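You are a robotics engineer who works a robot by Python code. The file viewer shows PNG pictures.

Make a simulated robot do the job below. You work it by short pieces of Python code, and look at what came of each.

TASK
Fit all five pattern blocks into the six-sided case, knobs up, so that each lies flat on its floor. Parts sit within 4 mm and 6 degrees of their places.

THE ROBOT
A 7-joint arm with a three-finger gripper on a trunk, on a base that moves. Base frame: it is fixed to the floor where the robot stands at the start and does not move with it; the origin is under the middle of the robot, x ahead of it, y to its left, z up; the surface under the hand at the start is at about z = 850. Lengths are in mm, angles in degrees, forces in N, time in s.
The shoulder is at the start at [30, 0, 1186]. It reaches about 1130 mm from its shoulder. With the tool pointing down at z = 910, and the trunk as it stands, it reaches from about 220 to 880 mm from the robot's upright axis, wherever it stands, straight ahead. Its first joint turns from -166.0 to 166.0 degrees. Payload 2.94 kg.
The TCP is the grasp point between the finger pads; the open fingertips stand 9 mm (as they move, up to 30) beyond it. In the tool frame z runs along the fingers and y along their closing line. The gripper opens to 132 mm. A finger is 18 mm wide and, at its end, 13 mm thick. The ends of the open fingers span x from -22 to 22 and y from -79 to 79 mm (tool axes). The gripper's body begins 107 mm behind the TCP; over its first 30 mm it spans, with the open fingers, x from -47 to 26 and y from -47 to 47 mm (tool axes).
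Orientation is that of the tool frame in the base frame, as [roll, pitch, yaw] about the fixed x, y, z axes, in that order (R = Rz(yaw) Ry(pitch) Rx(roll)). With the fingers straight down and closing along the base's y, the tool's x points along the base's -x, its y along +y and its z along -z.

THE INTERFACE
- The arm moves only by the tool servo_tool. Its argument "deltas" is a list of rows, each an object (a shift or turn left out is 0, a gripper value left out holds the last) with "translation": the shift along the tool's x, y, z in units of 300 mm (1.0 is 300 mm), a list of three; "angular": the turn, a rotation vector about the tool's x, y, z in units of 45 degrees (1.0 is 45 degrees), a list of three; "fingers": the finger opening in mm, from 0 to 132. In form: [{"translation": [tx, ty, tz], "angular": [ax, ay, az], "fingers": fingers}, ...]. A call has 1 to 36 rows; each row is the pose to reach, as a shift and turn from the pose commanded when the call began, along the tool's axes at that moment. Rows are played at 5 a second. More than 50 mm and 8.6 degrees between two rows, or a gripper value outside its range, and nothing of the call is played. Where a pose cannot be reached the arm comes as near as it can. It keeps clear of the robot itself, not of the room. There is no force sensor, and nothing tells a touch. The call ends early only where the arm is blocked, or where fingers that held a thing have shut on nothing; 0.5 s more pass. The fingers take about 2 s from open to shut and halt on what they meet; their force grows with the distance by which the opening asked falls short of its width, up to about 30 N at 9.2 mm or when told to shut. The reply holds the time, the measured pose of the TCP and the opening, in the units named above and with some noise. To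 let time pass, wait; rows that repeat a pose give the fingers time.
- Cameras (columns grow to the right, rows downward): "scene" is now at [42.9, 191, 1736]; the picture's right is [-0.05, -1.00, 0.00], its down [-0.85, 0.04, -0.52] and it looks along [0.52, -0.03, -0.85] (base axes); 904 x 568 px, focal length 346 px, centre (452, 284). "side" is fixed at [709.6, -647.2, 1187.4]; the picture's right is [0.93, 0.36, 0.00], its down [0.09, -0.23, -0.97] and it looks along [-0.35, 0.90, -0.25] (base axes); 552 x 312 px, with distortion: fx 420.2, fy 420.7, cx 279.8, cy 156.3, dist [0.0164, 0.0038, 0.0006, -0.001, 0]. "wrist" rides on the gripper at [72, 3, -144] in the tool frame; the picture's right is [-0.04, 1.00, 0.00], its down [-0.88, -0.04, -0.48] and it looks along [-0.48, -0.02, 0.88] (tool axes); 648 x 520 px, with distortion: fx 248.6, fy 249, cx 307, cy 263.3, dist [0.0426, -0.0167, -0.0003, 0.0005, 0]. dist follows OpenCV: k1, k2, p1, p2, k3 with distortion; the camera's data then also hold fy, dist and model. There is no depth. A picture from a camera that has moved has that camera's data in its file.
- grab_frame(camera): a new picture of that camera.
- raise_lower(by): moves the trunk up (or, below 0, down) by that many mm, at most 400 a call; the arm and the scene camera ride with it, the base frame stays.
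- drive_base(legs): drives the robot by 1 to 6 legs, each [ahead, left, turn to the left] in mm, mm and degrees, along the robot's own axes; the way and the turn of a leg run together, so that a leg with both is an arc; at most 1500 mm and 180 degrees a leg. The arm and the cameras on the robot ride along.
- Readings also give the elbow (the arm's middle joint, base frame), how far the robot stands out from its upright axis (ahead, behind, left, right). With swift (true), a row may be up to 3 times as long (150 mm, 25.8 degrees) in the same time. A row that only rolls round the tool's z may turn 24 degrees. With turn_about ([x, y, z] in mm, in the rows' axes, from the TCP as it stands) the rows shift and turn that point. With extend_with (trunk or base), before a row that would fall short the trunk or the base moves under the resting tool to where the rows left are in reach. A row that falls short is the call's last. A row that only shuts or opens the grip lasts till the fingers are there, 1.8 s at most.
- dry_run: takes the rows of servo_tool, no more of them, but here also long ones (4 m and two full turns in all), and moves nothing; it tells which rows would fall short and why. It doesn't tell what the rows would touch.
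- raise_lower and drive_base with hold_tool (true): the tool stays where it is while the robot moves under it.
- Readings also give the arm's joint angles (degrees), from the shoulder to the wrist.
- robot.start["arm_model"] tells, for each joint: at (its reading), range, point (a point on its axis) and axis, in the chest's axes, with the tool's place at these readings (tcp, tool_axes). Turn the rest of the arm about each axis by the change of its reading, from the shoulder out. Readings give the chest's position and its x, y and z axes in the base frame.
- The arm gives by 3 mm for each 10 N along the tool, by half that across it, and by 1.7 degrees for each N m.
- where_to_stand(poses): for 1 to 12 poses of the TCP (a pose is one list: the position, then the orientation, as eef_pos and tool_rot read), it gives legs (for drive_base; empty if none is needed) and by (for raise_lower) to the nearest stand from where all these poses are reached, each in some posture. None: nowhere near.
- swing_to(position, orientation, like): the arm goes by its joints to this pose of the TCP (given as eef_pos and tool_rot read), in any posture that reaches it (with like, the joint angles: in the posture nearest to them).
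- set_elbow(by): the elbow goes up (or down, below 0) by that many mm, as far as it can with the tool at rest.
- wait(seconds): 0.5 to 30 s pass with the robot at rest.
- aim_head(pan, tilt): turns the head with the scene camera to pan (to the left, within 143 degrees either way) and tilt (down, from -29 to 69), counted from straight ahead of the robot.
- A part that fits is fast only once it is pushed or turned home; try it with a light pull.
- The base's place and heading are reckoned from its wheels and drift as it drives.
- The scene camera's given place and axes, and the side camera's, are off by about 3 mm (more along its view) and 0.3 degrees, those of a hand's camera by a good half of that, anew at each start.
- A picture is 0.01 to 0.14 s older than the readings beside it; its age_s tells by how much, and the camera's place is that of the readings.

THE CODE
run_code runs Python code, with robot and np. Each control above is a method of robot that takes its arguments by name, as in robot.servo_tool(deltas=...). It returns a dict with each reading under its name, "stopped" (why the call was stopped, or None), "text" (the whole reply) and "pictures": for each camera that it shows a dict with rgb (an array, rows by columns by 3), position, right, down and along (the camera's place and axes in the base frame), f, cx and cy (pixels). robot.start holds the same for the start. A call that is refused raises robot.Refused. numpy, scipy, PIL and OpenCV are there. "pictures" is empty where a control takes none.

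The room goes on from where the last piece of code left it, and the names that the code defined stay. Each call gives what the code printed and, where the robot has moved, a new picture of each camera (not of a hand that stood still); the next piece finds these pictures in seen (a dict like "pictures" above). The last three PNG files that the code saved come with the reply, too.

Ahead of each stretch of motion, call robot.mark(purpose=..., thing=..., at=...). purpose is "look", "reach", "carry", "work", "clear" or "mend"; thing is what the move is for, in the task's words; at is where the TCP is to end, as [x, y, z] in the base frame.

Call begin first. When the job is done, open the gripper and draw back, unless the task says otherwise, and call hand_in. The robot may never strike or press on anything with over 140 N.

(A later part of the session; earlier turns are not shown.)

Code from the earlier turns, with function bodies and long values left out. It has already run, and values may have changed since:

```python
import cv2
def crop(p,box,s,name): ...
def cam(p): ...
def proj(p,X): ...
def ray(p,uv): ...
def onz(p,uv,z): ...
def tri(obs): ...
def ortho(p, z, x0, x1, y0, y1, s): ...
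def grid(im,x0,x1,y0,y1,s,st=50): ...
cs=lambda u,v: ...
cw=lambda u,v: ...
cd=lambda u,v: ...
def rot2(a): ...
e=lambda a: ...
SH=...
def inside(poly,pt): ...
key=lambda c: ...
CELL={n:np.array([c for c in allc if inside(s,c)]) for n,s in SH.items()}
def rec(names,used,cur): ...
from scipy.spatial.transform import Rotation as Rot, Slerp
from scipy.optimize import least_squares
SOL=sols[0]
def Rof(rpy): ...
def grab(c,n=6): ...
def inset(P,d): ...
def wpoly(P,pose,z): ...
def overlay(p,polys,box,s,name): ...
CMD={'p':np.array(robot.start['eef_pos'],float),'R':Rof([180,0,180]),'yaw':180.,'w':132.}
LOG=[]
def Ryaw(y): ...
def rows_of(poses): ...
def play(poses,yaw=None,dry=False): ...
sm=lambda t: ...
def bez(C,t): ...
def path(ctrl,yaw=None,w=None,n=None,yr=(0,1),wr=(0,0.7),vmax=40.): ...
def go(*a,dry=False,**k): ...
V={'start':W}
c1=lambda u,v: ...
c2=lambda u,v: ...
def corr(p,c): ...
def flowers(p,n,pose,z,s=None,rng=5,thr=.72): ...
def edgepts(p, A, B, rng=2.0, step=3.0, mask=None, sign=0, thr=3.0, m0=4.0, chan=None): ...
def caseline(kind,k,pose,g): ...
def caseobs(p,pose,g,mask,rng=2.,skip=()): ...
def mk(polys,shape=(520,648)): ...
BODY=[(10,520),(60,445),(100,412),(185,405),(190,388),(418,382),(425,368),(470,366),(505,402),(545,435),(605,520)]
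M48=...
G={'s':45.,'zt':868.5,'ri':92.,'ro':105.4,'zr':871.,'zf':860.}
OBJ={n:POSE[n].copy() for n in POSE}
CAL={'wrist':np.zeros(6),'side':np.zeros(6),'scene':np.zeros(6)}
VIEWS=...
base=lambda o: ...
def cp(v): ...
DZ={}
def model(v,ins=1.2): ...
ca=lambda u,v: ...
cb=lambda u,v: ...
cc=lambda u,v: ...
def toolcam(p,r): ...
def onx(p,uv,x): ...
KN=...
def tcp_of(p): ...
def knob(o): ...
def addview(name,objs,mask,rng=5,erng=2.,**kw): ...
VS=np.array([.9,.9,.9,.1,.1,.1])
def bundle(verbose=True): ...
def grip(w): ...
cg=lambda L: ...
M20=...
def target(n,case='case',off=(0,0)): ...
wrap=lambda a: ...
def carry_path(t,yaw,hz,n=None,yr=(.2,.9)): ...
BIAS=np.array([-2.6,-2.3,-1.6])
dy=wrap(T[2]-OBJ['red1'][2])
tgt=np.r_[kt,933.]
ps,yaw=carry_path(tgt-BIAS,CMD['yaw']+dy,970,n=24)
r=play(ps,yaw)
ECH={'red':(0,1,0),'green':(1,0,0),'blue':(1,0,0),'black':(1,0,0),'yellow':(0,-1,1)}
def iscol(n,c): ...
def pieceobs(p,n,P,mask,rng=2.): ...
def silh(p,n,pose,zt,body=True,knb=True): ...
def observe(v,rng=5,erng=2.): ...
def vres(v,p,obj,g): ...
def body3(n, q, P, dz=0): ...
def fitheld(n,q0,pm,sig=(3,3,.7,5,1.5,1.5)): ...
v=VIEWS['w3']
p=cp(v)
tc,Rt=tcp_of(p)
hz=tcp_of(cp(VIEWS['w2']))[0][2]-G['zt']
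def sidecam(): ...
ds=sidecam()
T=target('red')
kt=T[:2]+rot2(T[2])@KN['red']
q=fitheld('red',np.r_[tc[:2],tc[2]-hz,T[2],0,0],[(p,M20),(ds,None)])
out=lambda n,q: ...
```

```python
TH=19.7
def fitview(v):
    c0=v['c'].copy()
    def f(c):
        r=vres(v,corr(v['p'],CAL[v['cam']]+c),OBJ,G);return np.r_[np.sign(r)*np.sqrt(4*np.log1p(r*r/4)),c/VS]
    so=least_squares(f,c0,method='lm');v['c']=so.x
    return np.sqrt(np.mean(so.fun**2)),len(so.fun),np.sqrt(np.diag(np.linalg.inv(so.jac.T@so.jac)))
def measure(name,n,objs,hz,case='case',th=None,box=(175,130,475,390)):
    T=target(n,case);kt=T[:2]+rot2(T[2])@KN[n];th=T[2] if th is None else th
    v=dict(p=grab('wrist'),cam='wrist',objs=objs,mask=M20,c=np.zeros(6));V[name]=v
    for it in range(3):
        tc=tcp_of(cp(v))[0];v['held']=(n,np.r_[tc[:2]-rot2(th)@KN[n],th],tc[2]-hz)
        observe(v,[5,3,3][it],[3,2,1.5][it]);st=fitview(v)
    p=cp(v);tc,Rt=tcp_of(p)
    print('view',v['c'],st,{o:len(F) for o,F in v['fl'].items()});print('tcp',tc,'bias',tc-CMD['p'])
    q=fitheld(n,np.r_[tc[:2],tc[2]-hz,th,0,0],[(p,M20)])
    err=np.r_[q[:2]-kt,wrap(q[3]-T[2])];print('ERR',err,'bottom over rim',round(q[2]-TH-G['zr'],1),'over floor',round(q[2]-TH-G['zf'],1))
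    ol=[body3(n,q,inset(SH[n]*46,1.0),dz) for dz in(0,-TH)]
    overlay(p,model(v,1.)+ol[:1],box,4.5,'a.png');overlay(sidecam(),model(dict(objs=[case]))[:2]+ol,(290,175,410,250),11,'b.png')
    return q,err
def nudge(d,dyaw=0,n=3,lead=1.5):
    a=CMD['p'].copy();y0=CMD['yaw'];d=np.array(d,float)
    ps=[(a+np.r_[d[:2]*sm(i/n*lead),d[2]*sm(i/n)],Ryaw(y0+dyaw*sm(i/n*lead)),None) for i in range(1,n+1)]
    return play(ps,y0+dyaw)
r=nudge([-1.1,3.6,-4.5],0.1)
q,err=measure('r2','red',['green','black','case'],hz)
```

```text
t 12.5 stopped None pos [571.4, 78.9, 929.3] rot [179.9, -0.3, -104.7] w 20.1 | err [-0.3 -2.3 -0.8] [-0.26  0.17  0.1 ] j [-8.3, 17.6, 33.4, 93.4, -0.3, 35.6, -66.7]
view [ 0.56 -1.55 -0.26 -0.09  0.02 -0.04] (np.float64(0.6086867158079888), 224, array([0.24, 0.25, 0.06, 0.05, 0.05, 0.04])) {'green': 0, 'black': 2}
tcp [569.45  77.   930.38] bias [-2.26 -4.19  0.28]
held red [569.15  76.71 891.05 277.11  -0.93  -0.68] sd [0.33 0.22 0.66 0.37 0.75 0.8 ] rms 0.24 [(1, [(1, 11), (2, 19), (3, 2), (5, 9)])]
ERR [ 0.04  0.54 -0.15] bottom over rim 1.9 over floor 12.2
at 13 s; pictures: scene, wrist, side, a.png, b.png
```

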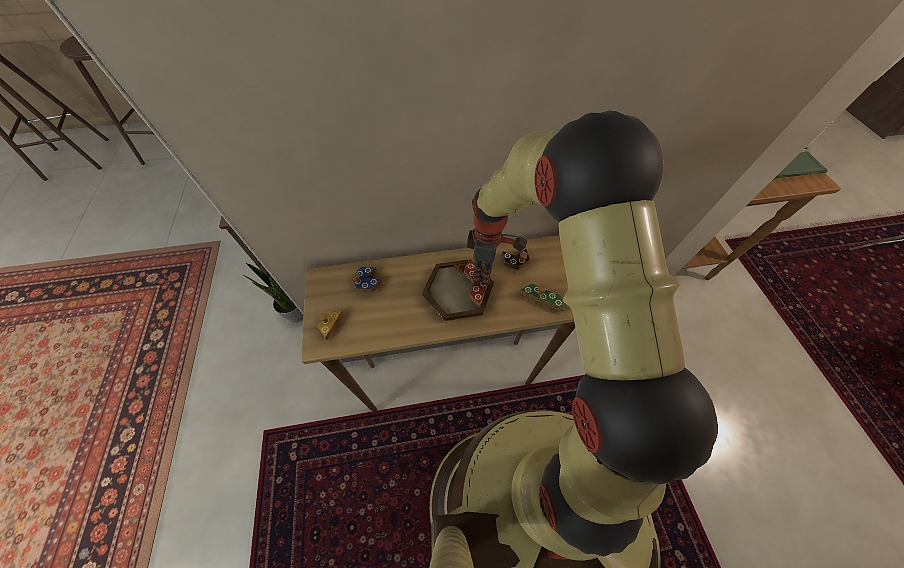

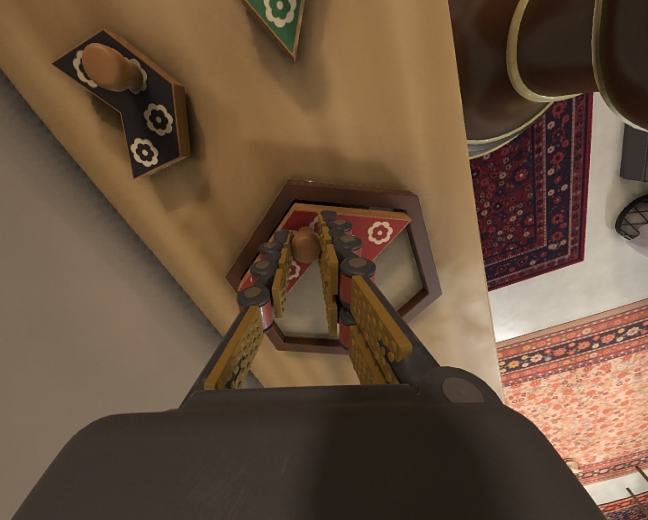

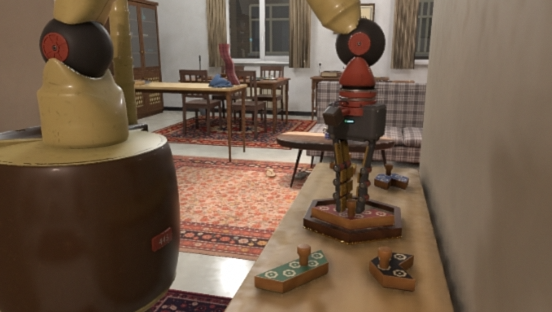

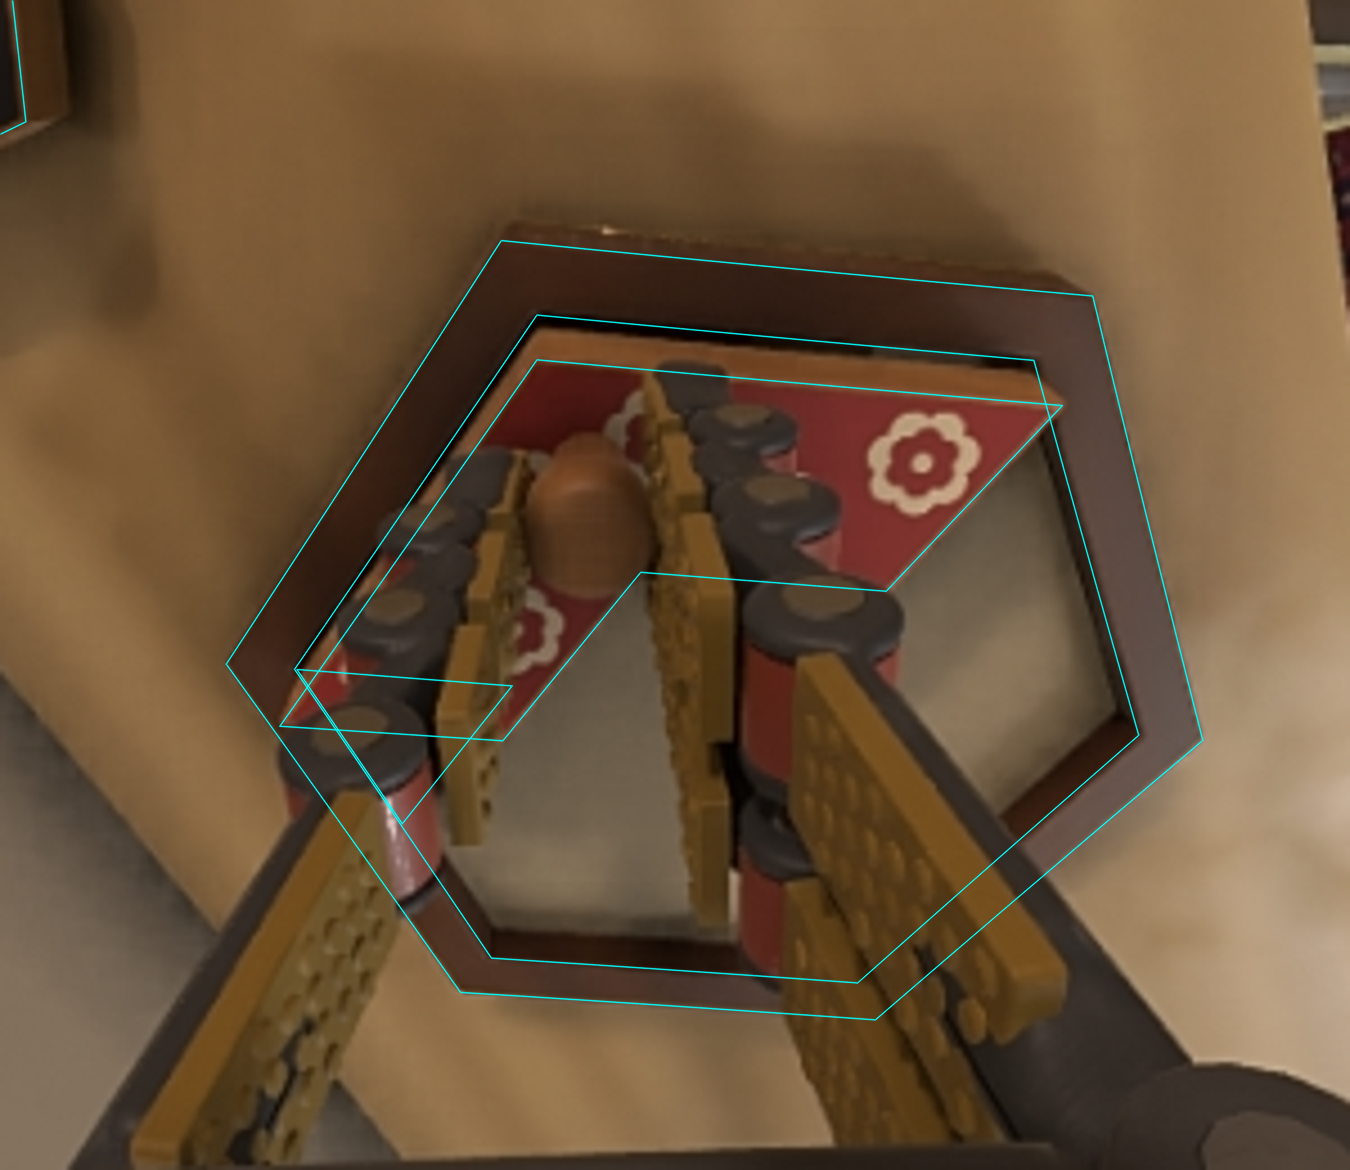

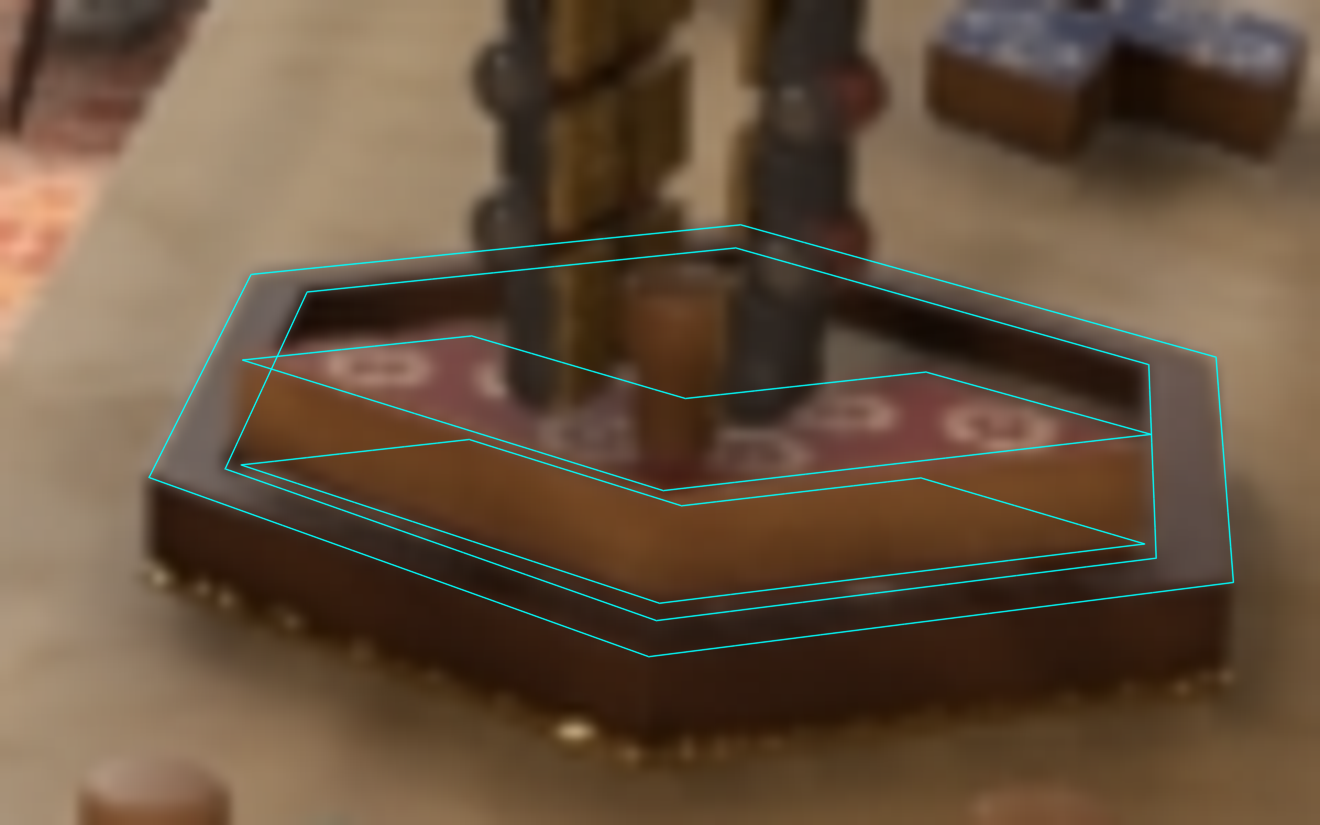

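```python
r=nudge([0.1,-0.6,-13],0.1,n=4,lead=4)
q,err=measure('r3','red',['green','black','case'],hz)
```

```text
t 13.6 stopped None pos [570.8, 78.8, 918.6] rot [-179.8, -0.3, -104.7] w 20.1 | err [-1.  -1.8  1.5] [-0.34 -0.12  0.  ] j [-8.3, 18.4, 34.0, 93.2, -0.4, 34.2, -66.6]
view [-0.84  0.4  -0.76 -0.06 -0.03  0.21] (np.float64(0.6346027058049916), 229, array([0.22, 0.24, 0.06, 0.05, 0.05, 0.04])) {'green': 0, 'black': 2}
tcp [569.01  76.87 918.8 ] bias [-2.8  -3.72  1.7 ]
held red [569.07  76.86 879.41 277.37  -0.99  -0.69] sd [0.33 0.21 0.66 0.36 0.75 0.81] rms 0.25 [(1, [(1, 11), (2, 19), (3, 3), (5, 7)])]
ERR [-0.04  0.68  0.1 ] bottom over rim -9.7 over floor 0.5
at 14 s; pictures: scene, wrist, side, a.png, b.png
```

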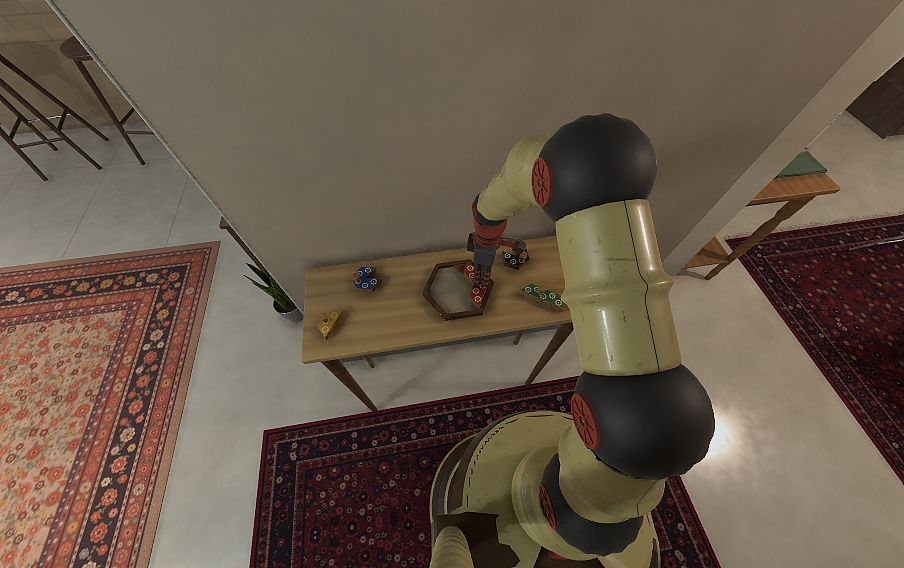

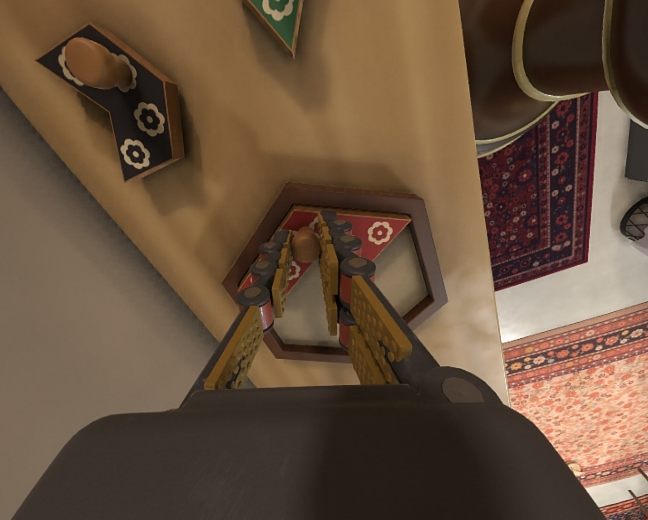

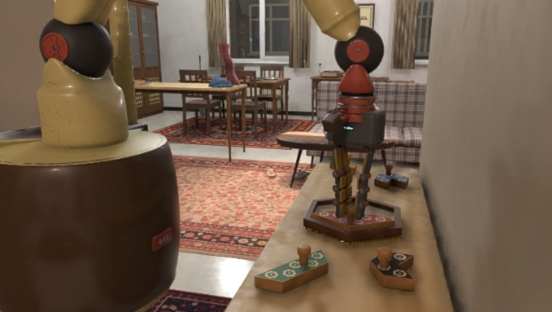

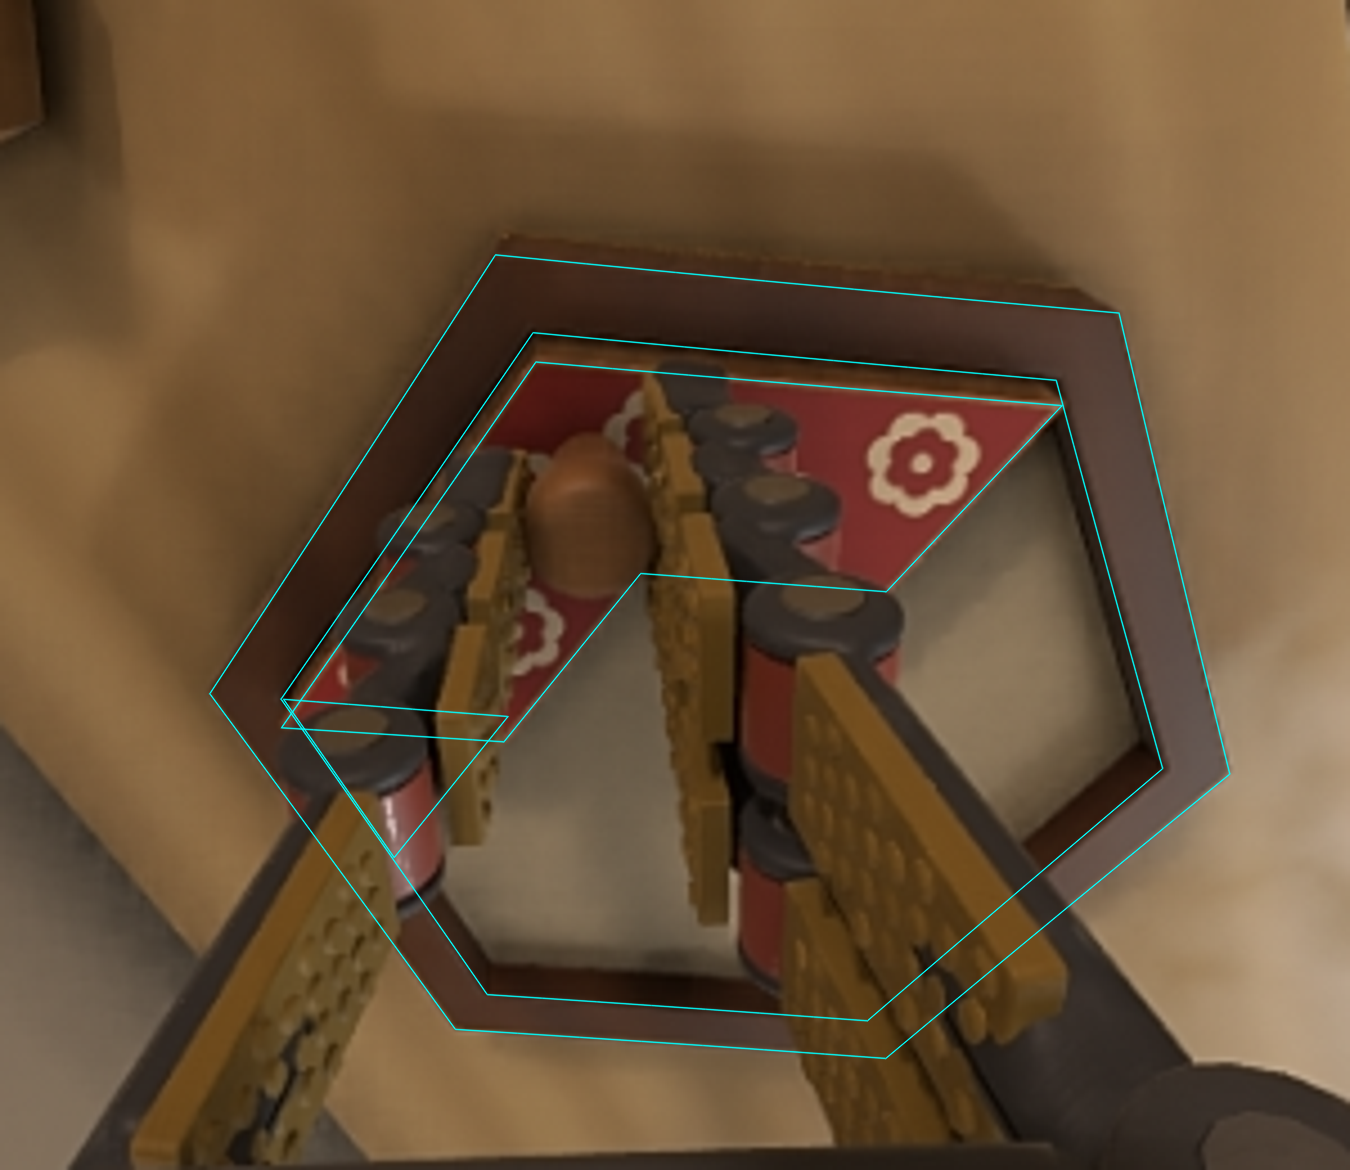

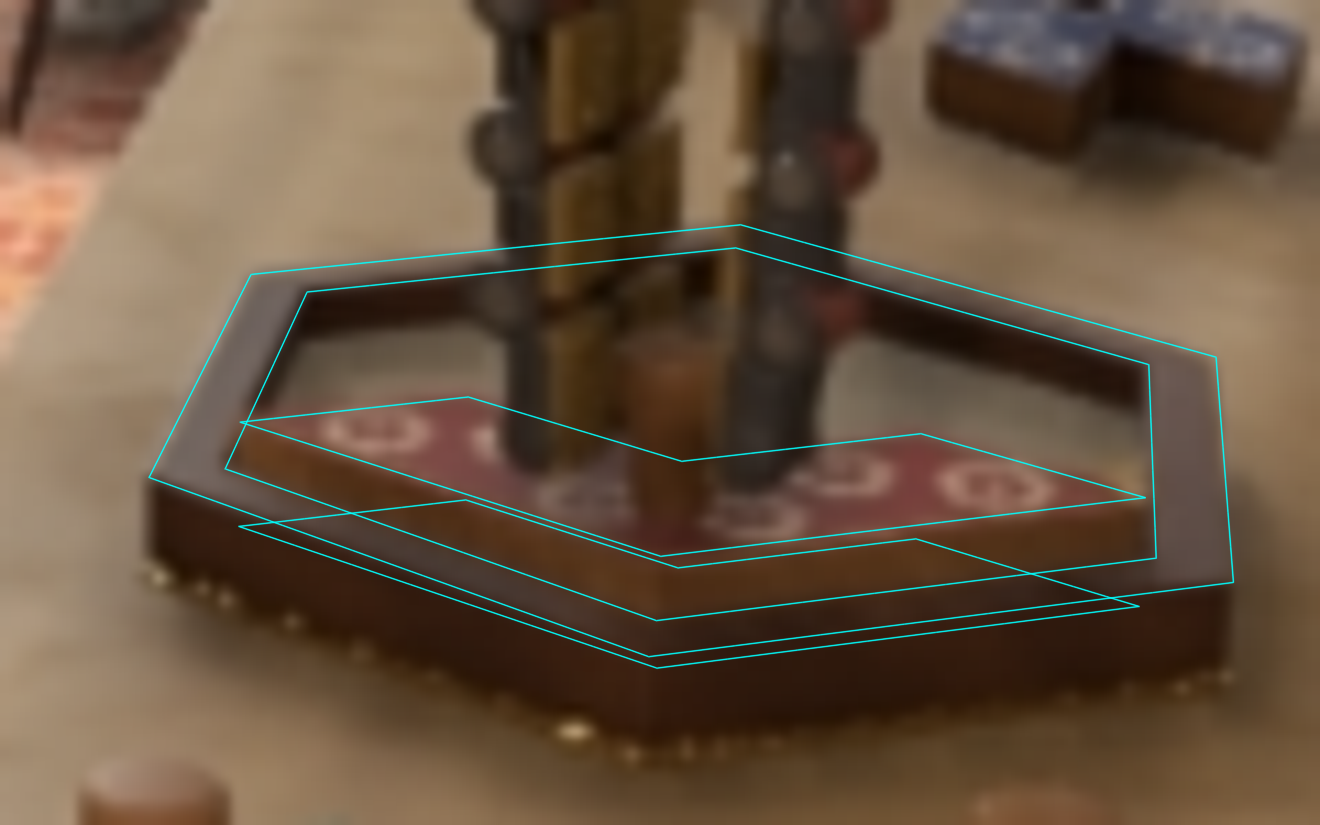

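```python
def release(d=(0,0,0),w=36):
    a=CMD['p']+np.array(d,float);ps=[]
    if np.any(d): ps.append((a,CMD['R'],None))
    return play(ps+[(a,CMD['R'],w)])
def reach_path(t,yaw,hz_,n=None,yr=(.3,.95),w=44):
    a=CMD['p'].copy();up=lambda q,z:np.r_[q[:2],z]
    return path([up(a,a[2]+30),up(a,hz_),up(a,hz_+10),up(t,hz_+10),up(t,hz_-5),t],yaw,w,n=n,yr=yr,wr=(.4,.5))
ps,yaw=None,None
r=nudge([0.2,-1.3,0],0,n=1)
robot.mark(purpose='clear',thing='red pattern block',at=[569,76,960])
r=release()
BIAS=np.array([-2.5,-4.,0.])
k=knob('black');tgt=np.r_[k,944.]
ps,yaw=reach_path(tgt-BIAS,258,970,n=13)
print(np.array([q[0] for q in ps]))
robot.mark(purpose='reach',thing='black pattern block',at=[k[0],k[1],908.5])
r=play(ps,yaw)
OBJ['red2']=target('red');DZ['red2']=G['zf']+TH-G['zt']+.4
v=addview('w4',['green','black','red2','case'],M48|M20);bundle(False);observe(v,3,1.5);bundle()
print(tcp_of(cp(v))[0]-CMD['p'],knob('black'),'red err',OBJ['red2']-target('red'))
overlay(cp(v),model(v,1.),(150,60,600,400),3.3,'a.png')
```

```text
t 14.1 stopped None pos [570.6, 77.2, 918.8] rot [179.9, -0.3, -104.7] w 20.1 | err [-1.4 -2.1  1.7] [-0.26  0.17  0.  ] j [-8.2, 18.5, 33.9, 93.0, -0.2, 34.4, -67.0]
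t 15.1 stopped None pos [570.3, 77.3, 916.8] rot [179.9, -0.4, -104.7] w 35.7 | err [-1.7 -2.  -0.3] [-0.36  0.2   0.  ] j [-8.2, 18.6, 34.0, 93.0, -0.3, 34.4, -66.8]
[[572.02  79.29 920.1 ]
 [572.03  79.26 928.11]
 [572.33  78.78 939.24]
 [574.05  75.92 951.26]
 [579.55  66.84 961.94]
 [590.91  48.06 969.44]
 [607.56  20.55 972.65]
 [625.46  -9.03 971.34]
 [639.46 -32.17 966.26]
 [647.01 -44.65 959.01]
 [649.46 -48.7  951.62]
 [649.8  -49.26 946.1 ]
 [649.81 -49.27 944.  ]]
t 18.0 stopped None pos [648.2, -52.1, 943.5] rot [179.7, -0.1, -101.9] w 43.7 | err [-1.6 -2.8 -0.5] [-0.04  0.31  0.1 ] j [4.9, 25.7, 28.8, 82.5, -0.1, 43.0, -83.0]
{'s': 45.94, 'zt': 869.5, 'ri': 92.55, 'ro': 106.74, 'zr': 869.57, 'zf': 859.19, 'ci': 1.74}
{'green': [543.1, -109.53, -120.04], 'yellow': [455.9, 492.06, -24.09], 'black': [668.81, -37.97, 65.31], 'blue': [602.86, 416.56, -34.46], 'red': [502.26, 341.82, 186.81], 'red1': [527.88, 407.84, 190.15], 'case': [559.99, 145.64, -22.76], 'red2': [567.22, 100.56, 278.44]}
[ 0.58 -1.11 -0.88  0.01 -0.16 -0.16]
w3 [-0.35 -0.15 -0.84  0.1  -0.03  0.07] {'green': 0, 'black': 2, 'blue': 0, 'yellow': 0} 224 rms 0.63
w4 [-0.08  0.19 -0.83 -0.13 -0.   -0.06] {'green': 4, 'black': 2, 'red2': 1} 262 rms 0.66
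[-2.82 -4.16 -0.34] [647.14 -53.32] red err [1.44 0.49 1.2 ]
at 18 s; pictures: scene, wrist, side, a.png
```

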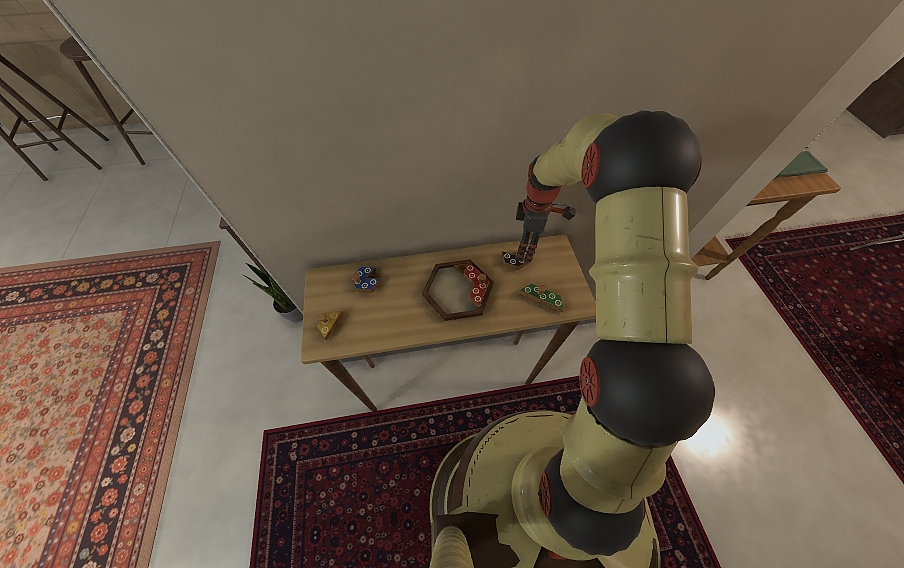

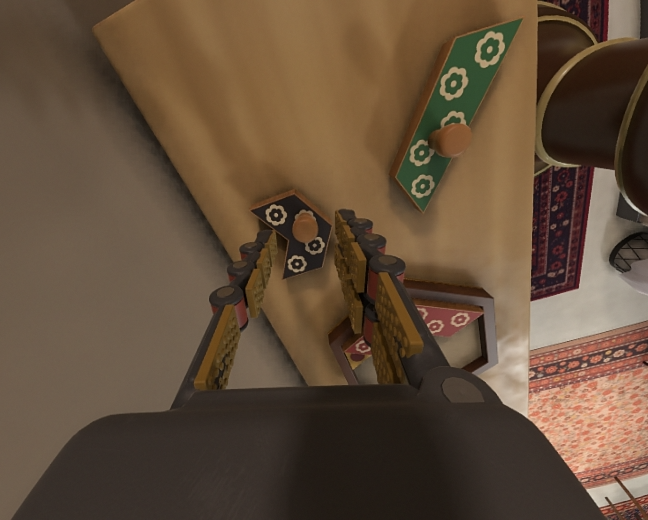

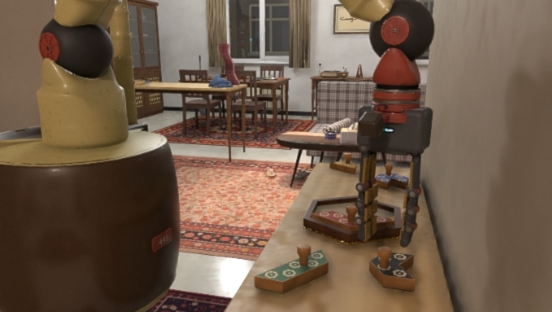

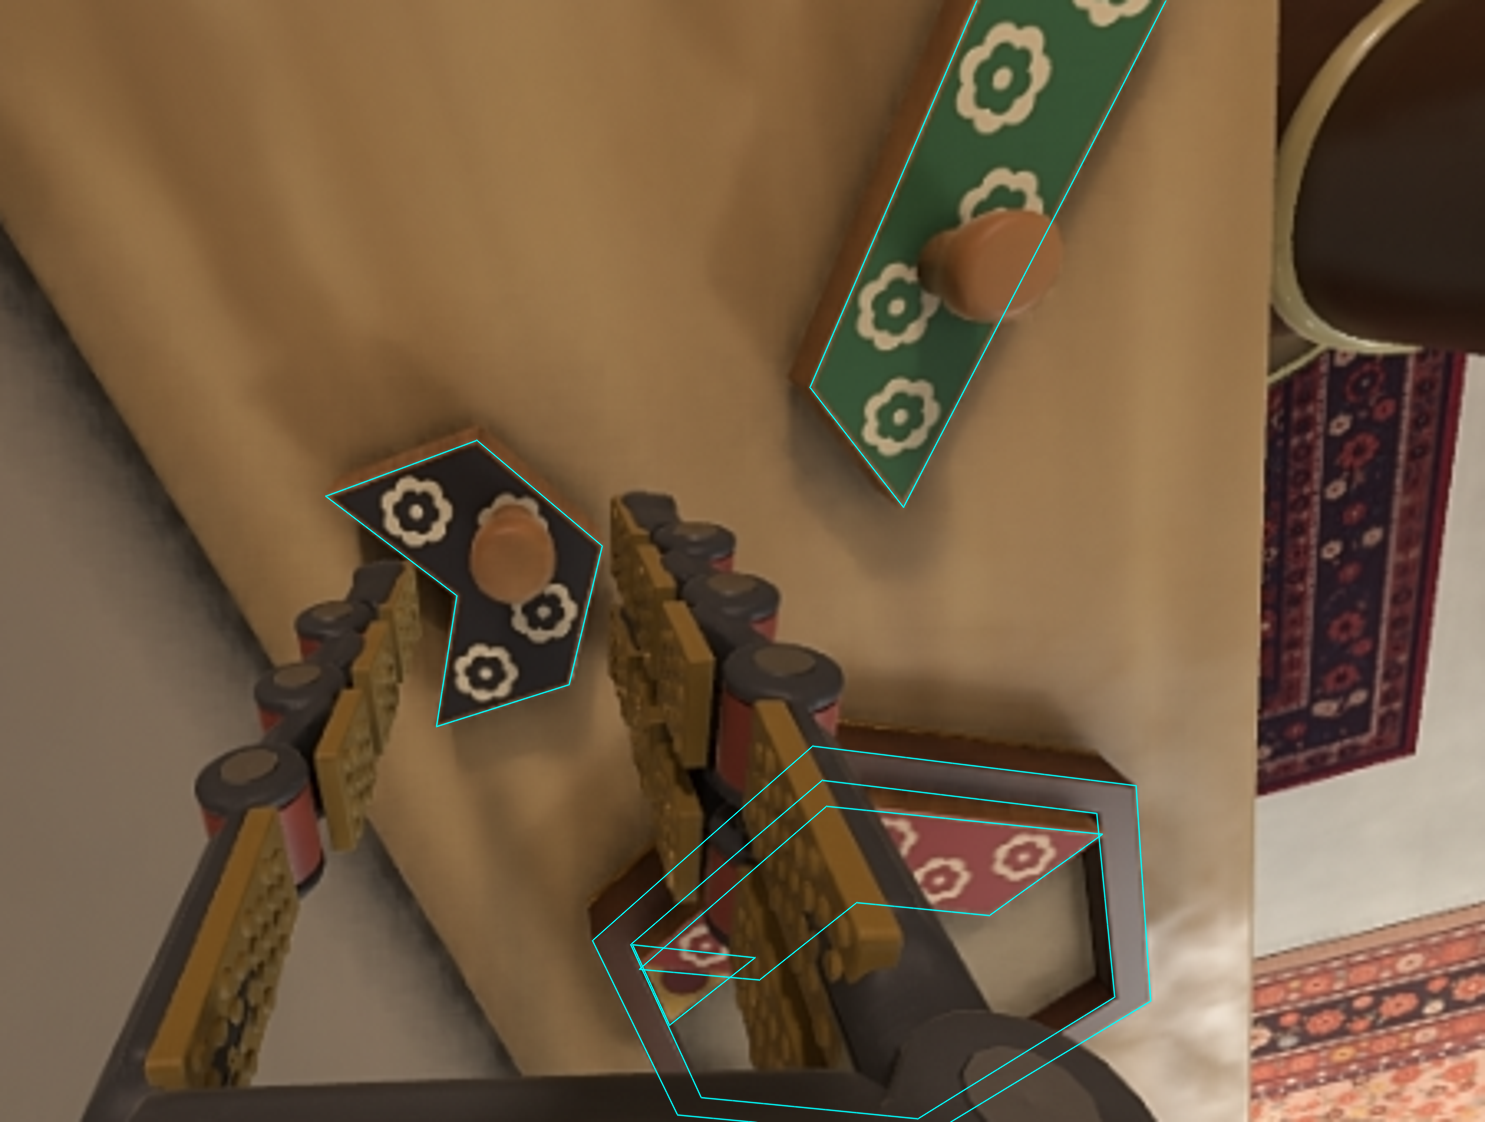

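```python
def descend_grip(o,v):
    tc=tcp_of(cp(v))[0];d=np.r_[knob(o),G['zt']+39.]-tc;print('move',d)
    a=CMD['p'].copy();n=4
    ps=[(a+np.r_[d[:2]*sm(i/n*2),d[2]*sm(i/n)],CMD['R'],None) for i in range(1,n+1)]
    return play(ps+[(a+d,CMD['R'],12)])
def held_on_table(name,o,objs):
    n=base(o)
    v=dict(p=grab('wrist'),cam='wrist',objs=objs,mask=M20,c=np.zeros(6),held=(n,OBJ[o],G['zt']));V[name]=v
    for it in range(3): observe(v,[5,3,3][it],[3,2,1.5][it]);st=fitview(v)
    p=cp(v);tc,Rt=tcp_of(p);print('view',v['c'],st,'tcp',tc,'bias',tc-CMD['p'])
    q=fitheld(n,np.r_[knob(o),G['zt'],OBJ[o][2],0,0],[(p,M20)],sig=(3,3,.3,5,.5,.5));print('before',knob(o),OBJ[o][2],'hz',tc[2]-q[2])
    overlay(p,model(v,1.)+[body3(n,q,inset(SH[n]*46,1.0))],(175,130,475,390),4.5,'a.png')
    return q,tc[2]-q[2]
r=descend_grip('black',v)
qg,hz=held_on_table('k1','black',['green','case'])
```

```text
move [  0.15   0.12 -35.16]
t 20.2 stopped None pos [648.6, -51.3, 908.2] rot [-179.8, -0.1, -101.9] w 20.6 | err [-1.4 -2.1 -0.6] [-0.14 -0.17  0.1 ] j [4.8, 28.1, 30.2, 81.7, -0.1, 39.6, -82.8]
view [ 0.46  0.48  0.29 -0.2  -0.04 -0.08] (np.float64(0.9381312326422822), 207, array([0.22, 0.22, 0.19, 0.04, 0.06, 0.05])) tcp [647.75 -52.87 908.7 ] bias [-2.21 -3.71 -0.13]
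held black [647.52 -53.59 869.44  65.67  -0.21   0.02] sd [0.21 0.25 0.29 0.3  0.36 0.49] rms 0.24 [(1, [(1, 6), (4, 4), (5, 5)])]
before [647.14 -53.32] 65.30907832117387 hz 39.2664310846468
at 20 s; pictures: scene, wrist, side, a.png
```

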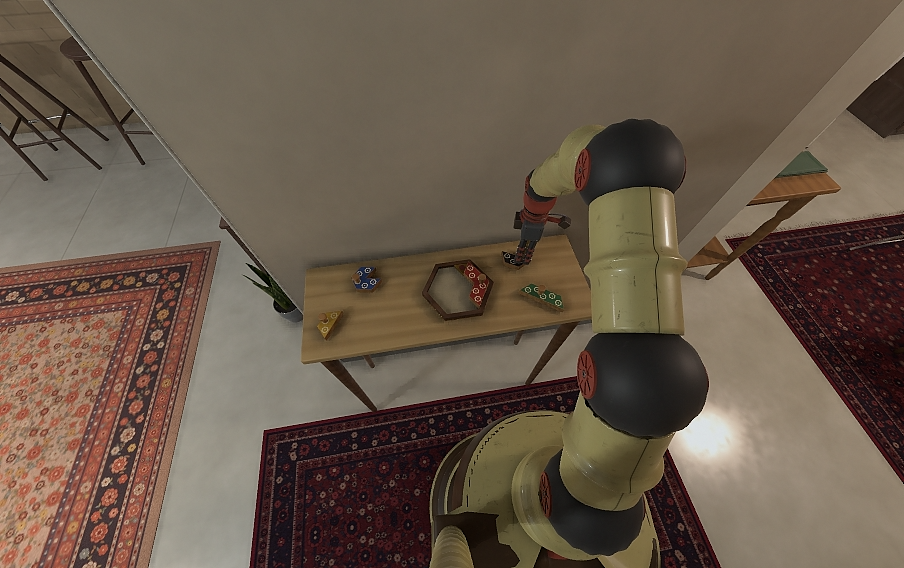

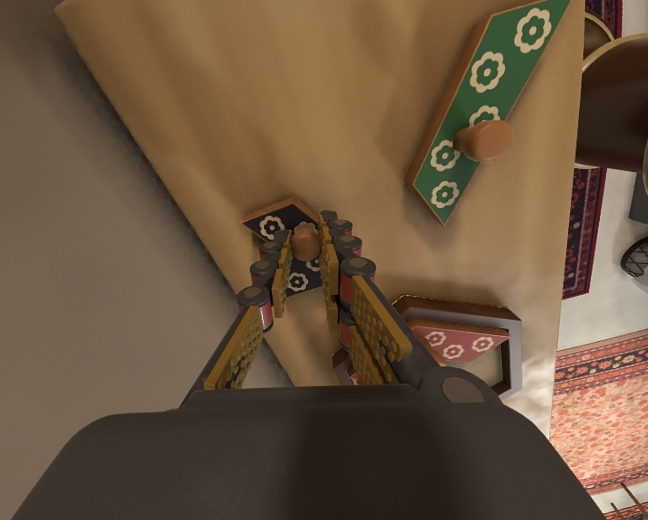

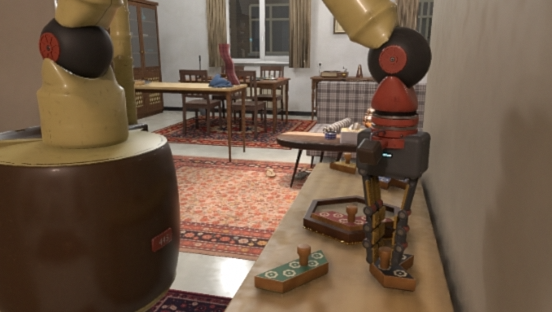

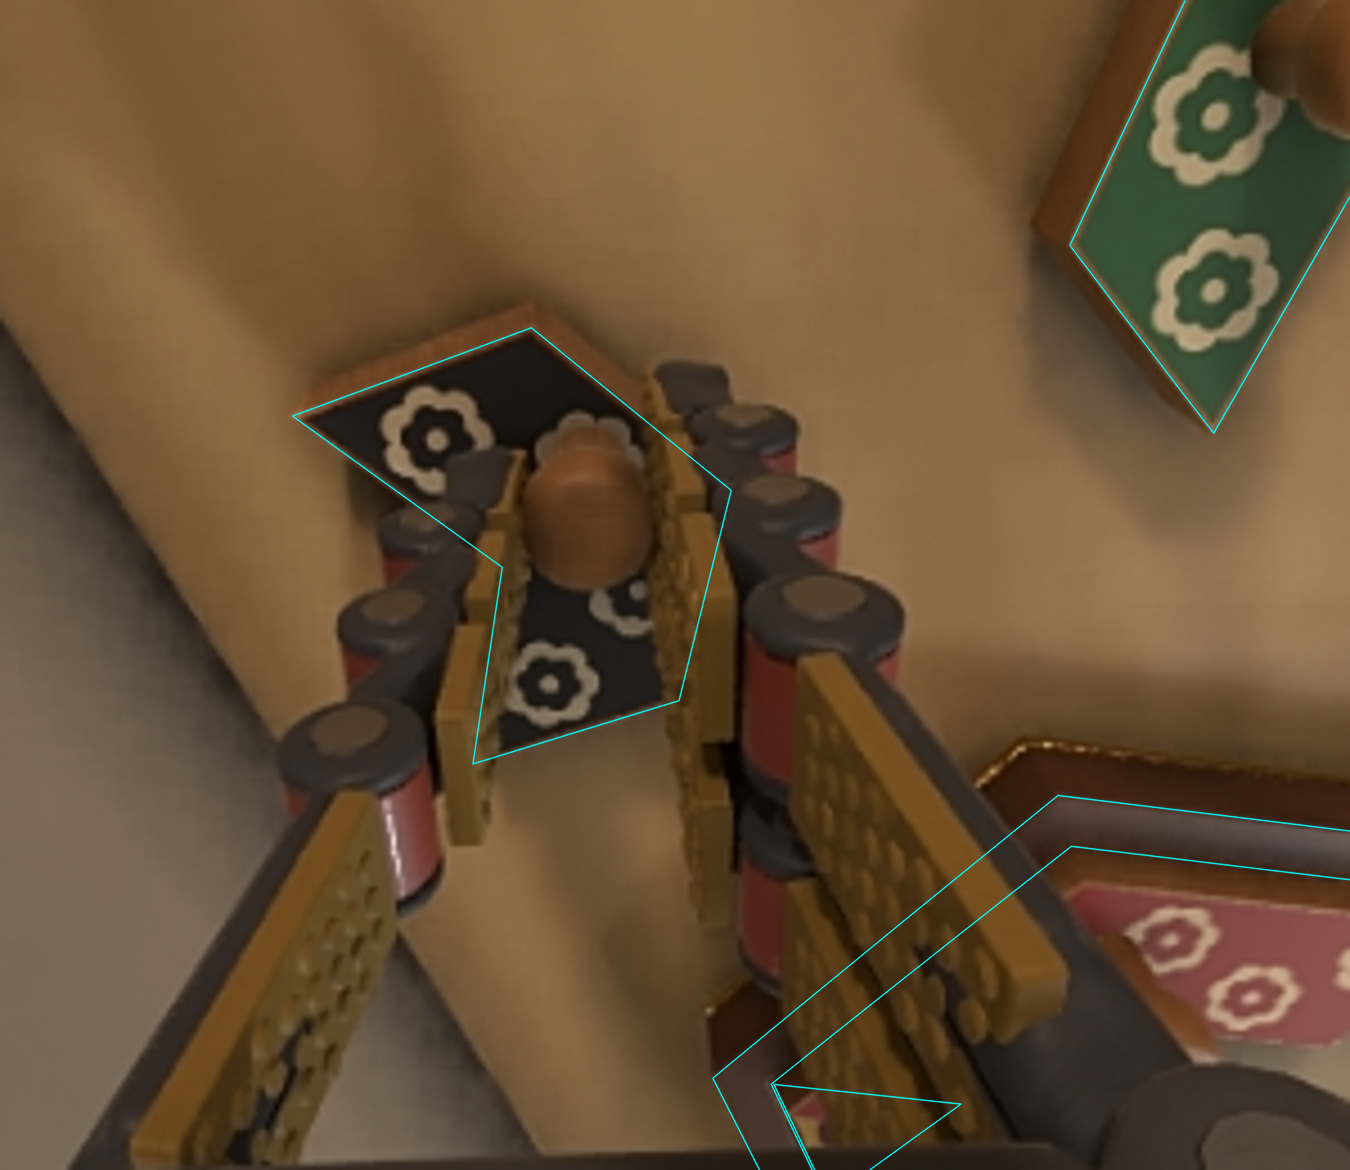

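```python
for i,kv in ((0,'w1'),(1,'w2')): print(tcp_of(cp(VIEWS[kv]))[0]-LOG[i][0]['p'])
def carry(n,qg,name,bias,zb,top,case='case',N=None,yr=(.18,.92)):
    tc=tcp_of(cp(V[name]))[0];T=target(n,case);kt=T[:2]+rot2(T[2])@KN[n];dy=wrap(T[2]-qg[3])
    t=np.r_[kt+rot2(dy)@(tc[:2]-qg[:2]),zb+TH+tc[2]-qg[2]]
    ps,yaw=carry_path(t-np.array(bias),CMD['yaw']+dy,top,n=N,yr=yr)
    print(len(ps),'yaw',yaw,'zmax',max(q[0][2] for q in ps),t);dr=play(ps,dry=True)['text'];print(dr)
    assert dr.startswith('every')
    robot.mark(purpose='carry',thing=n+' pattern block',at=[kt[0],kt[1],918.])
    return play(ps,yaw)
r=carry('black',qg,'k1',[-3,-2.3,-.5],881.5,985)
q,err=measure('k2','black',['red2','blue','yellow','green','case'],hz)
```

```text
[-3.87 -2.33 -1.63]
[-3.92 -1.65 -1.17]
32 yaw 109.57216453326146 zmax 987.8879920010645 [607.01 197.18 940.47]
every row is in reach
t 26.9 stopped None pos [608.3, 197.2, 941.0] rot [179.9, 0.1, 109.7] w 20.0 | err [-1.7 -2.3  0. ] [-0.06 -0.13  0.13] j [-18.9, 24.1, 29.9, 83.9, -0.1, 41.6, 89.2]
view [ 1.31 -0.3  -0.51 -0.02 -0.04  0.34] (np.float64(0.9130201964119893), 218, array([0.37, 0.37, 0.18, 0.08, 0.07, 0.05])) {'red2': 4, 'green': 0}
tcp [607.57 200.67 942.59] bias [-2.44  1.19  1.63]
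held black [607.35 201.5  903.44 277.97   0.07   0.81] sd [0.22 0.38 0.65 0.74 0.76 1.07] rms 0.27 [(0, [(1, 5), (3, 2), (4, 8), (5, 5)])]
ERR [0.52 3.58 0.73] bottom over rim 14.2 over floor 24.5
at 27 s; pictures: scene, wrist, side, a.png, b.png
```

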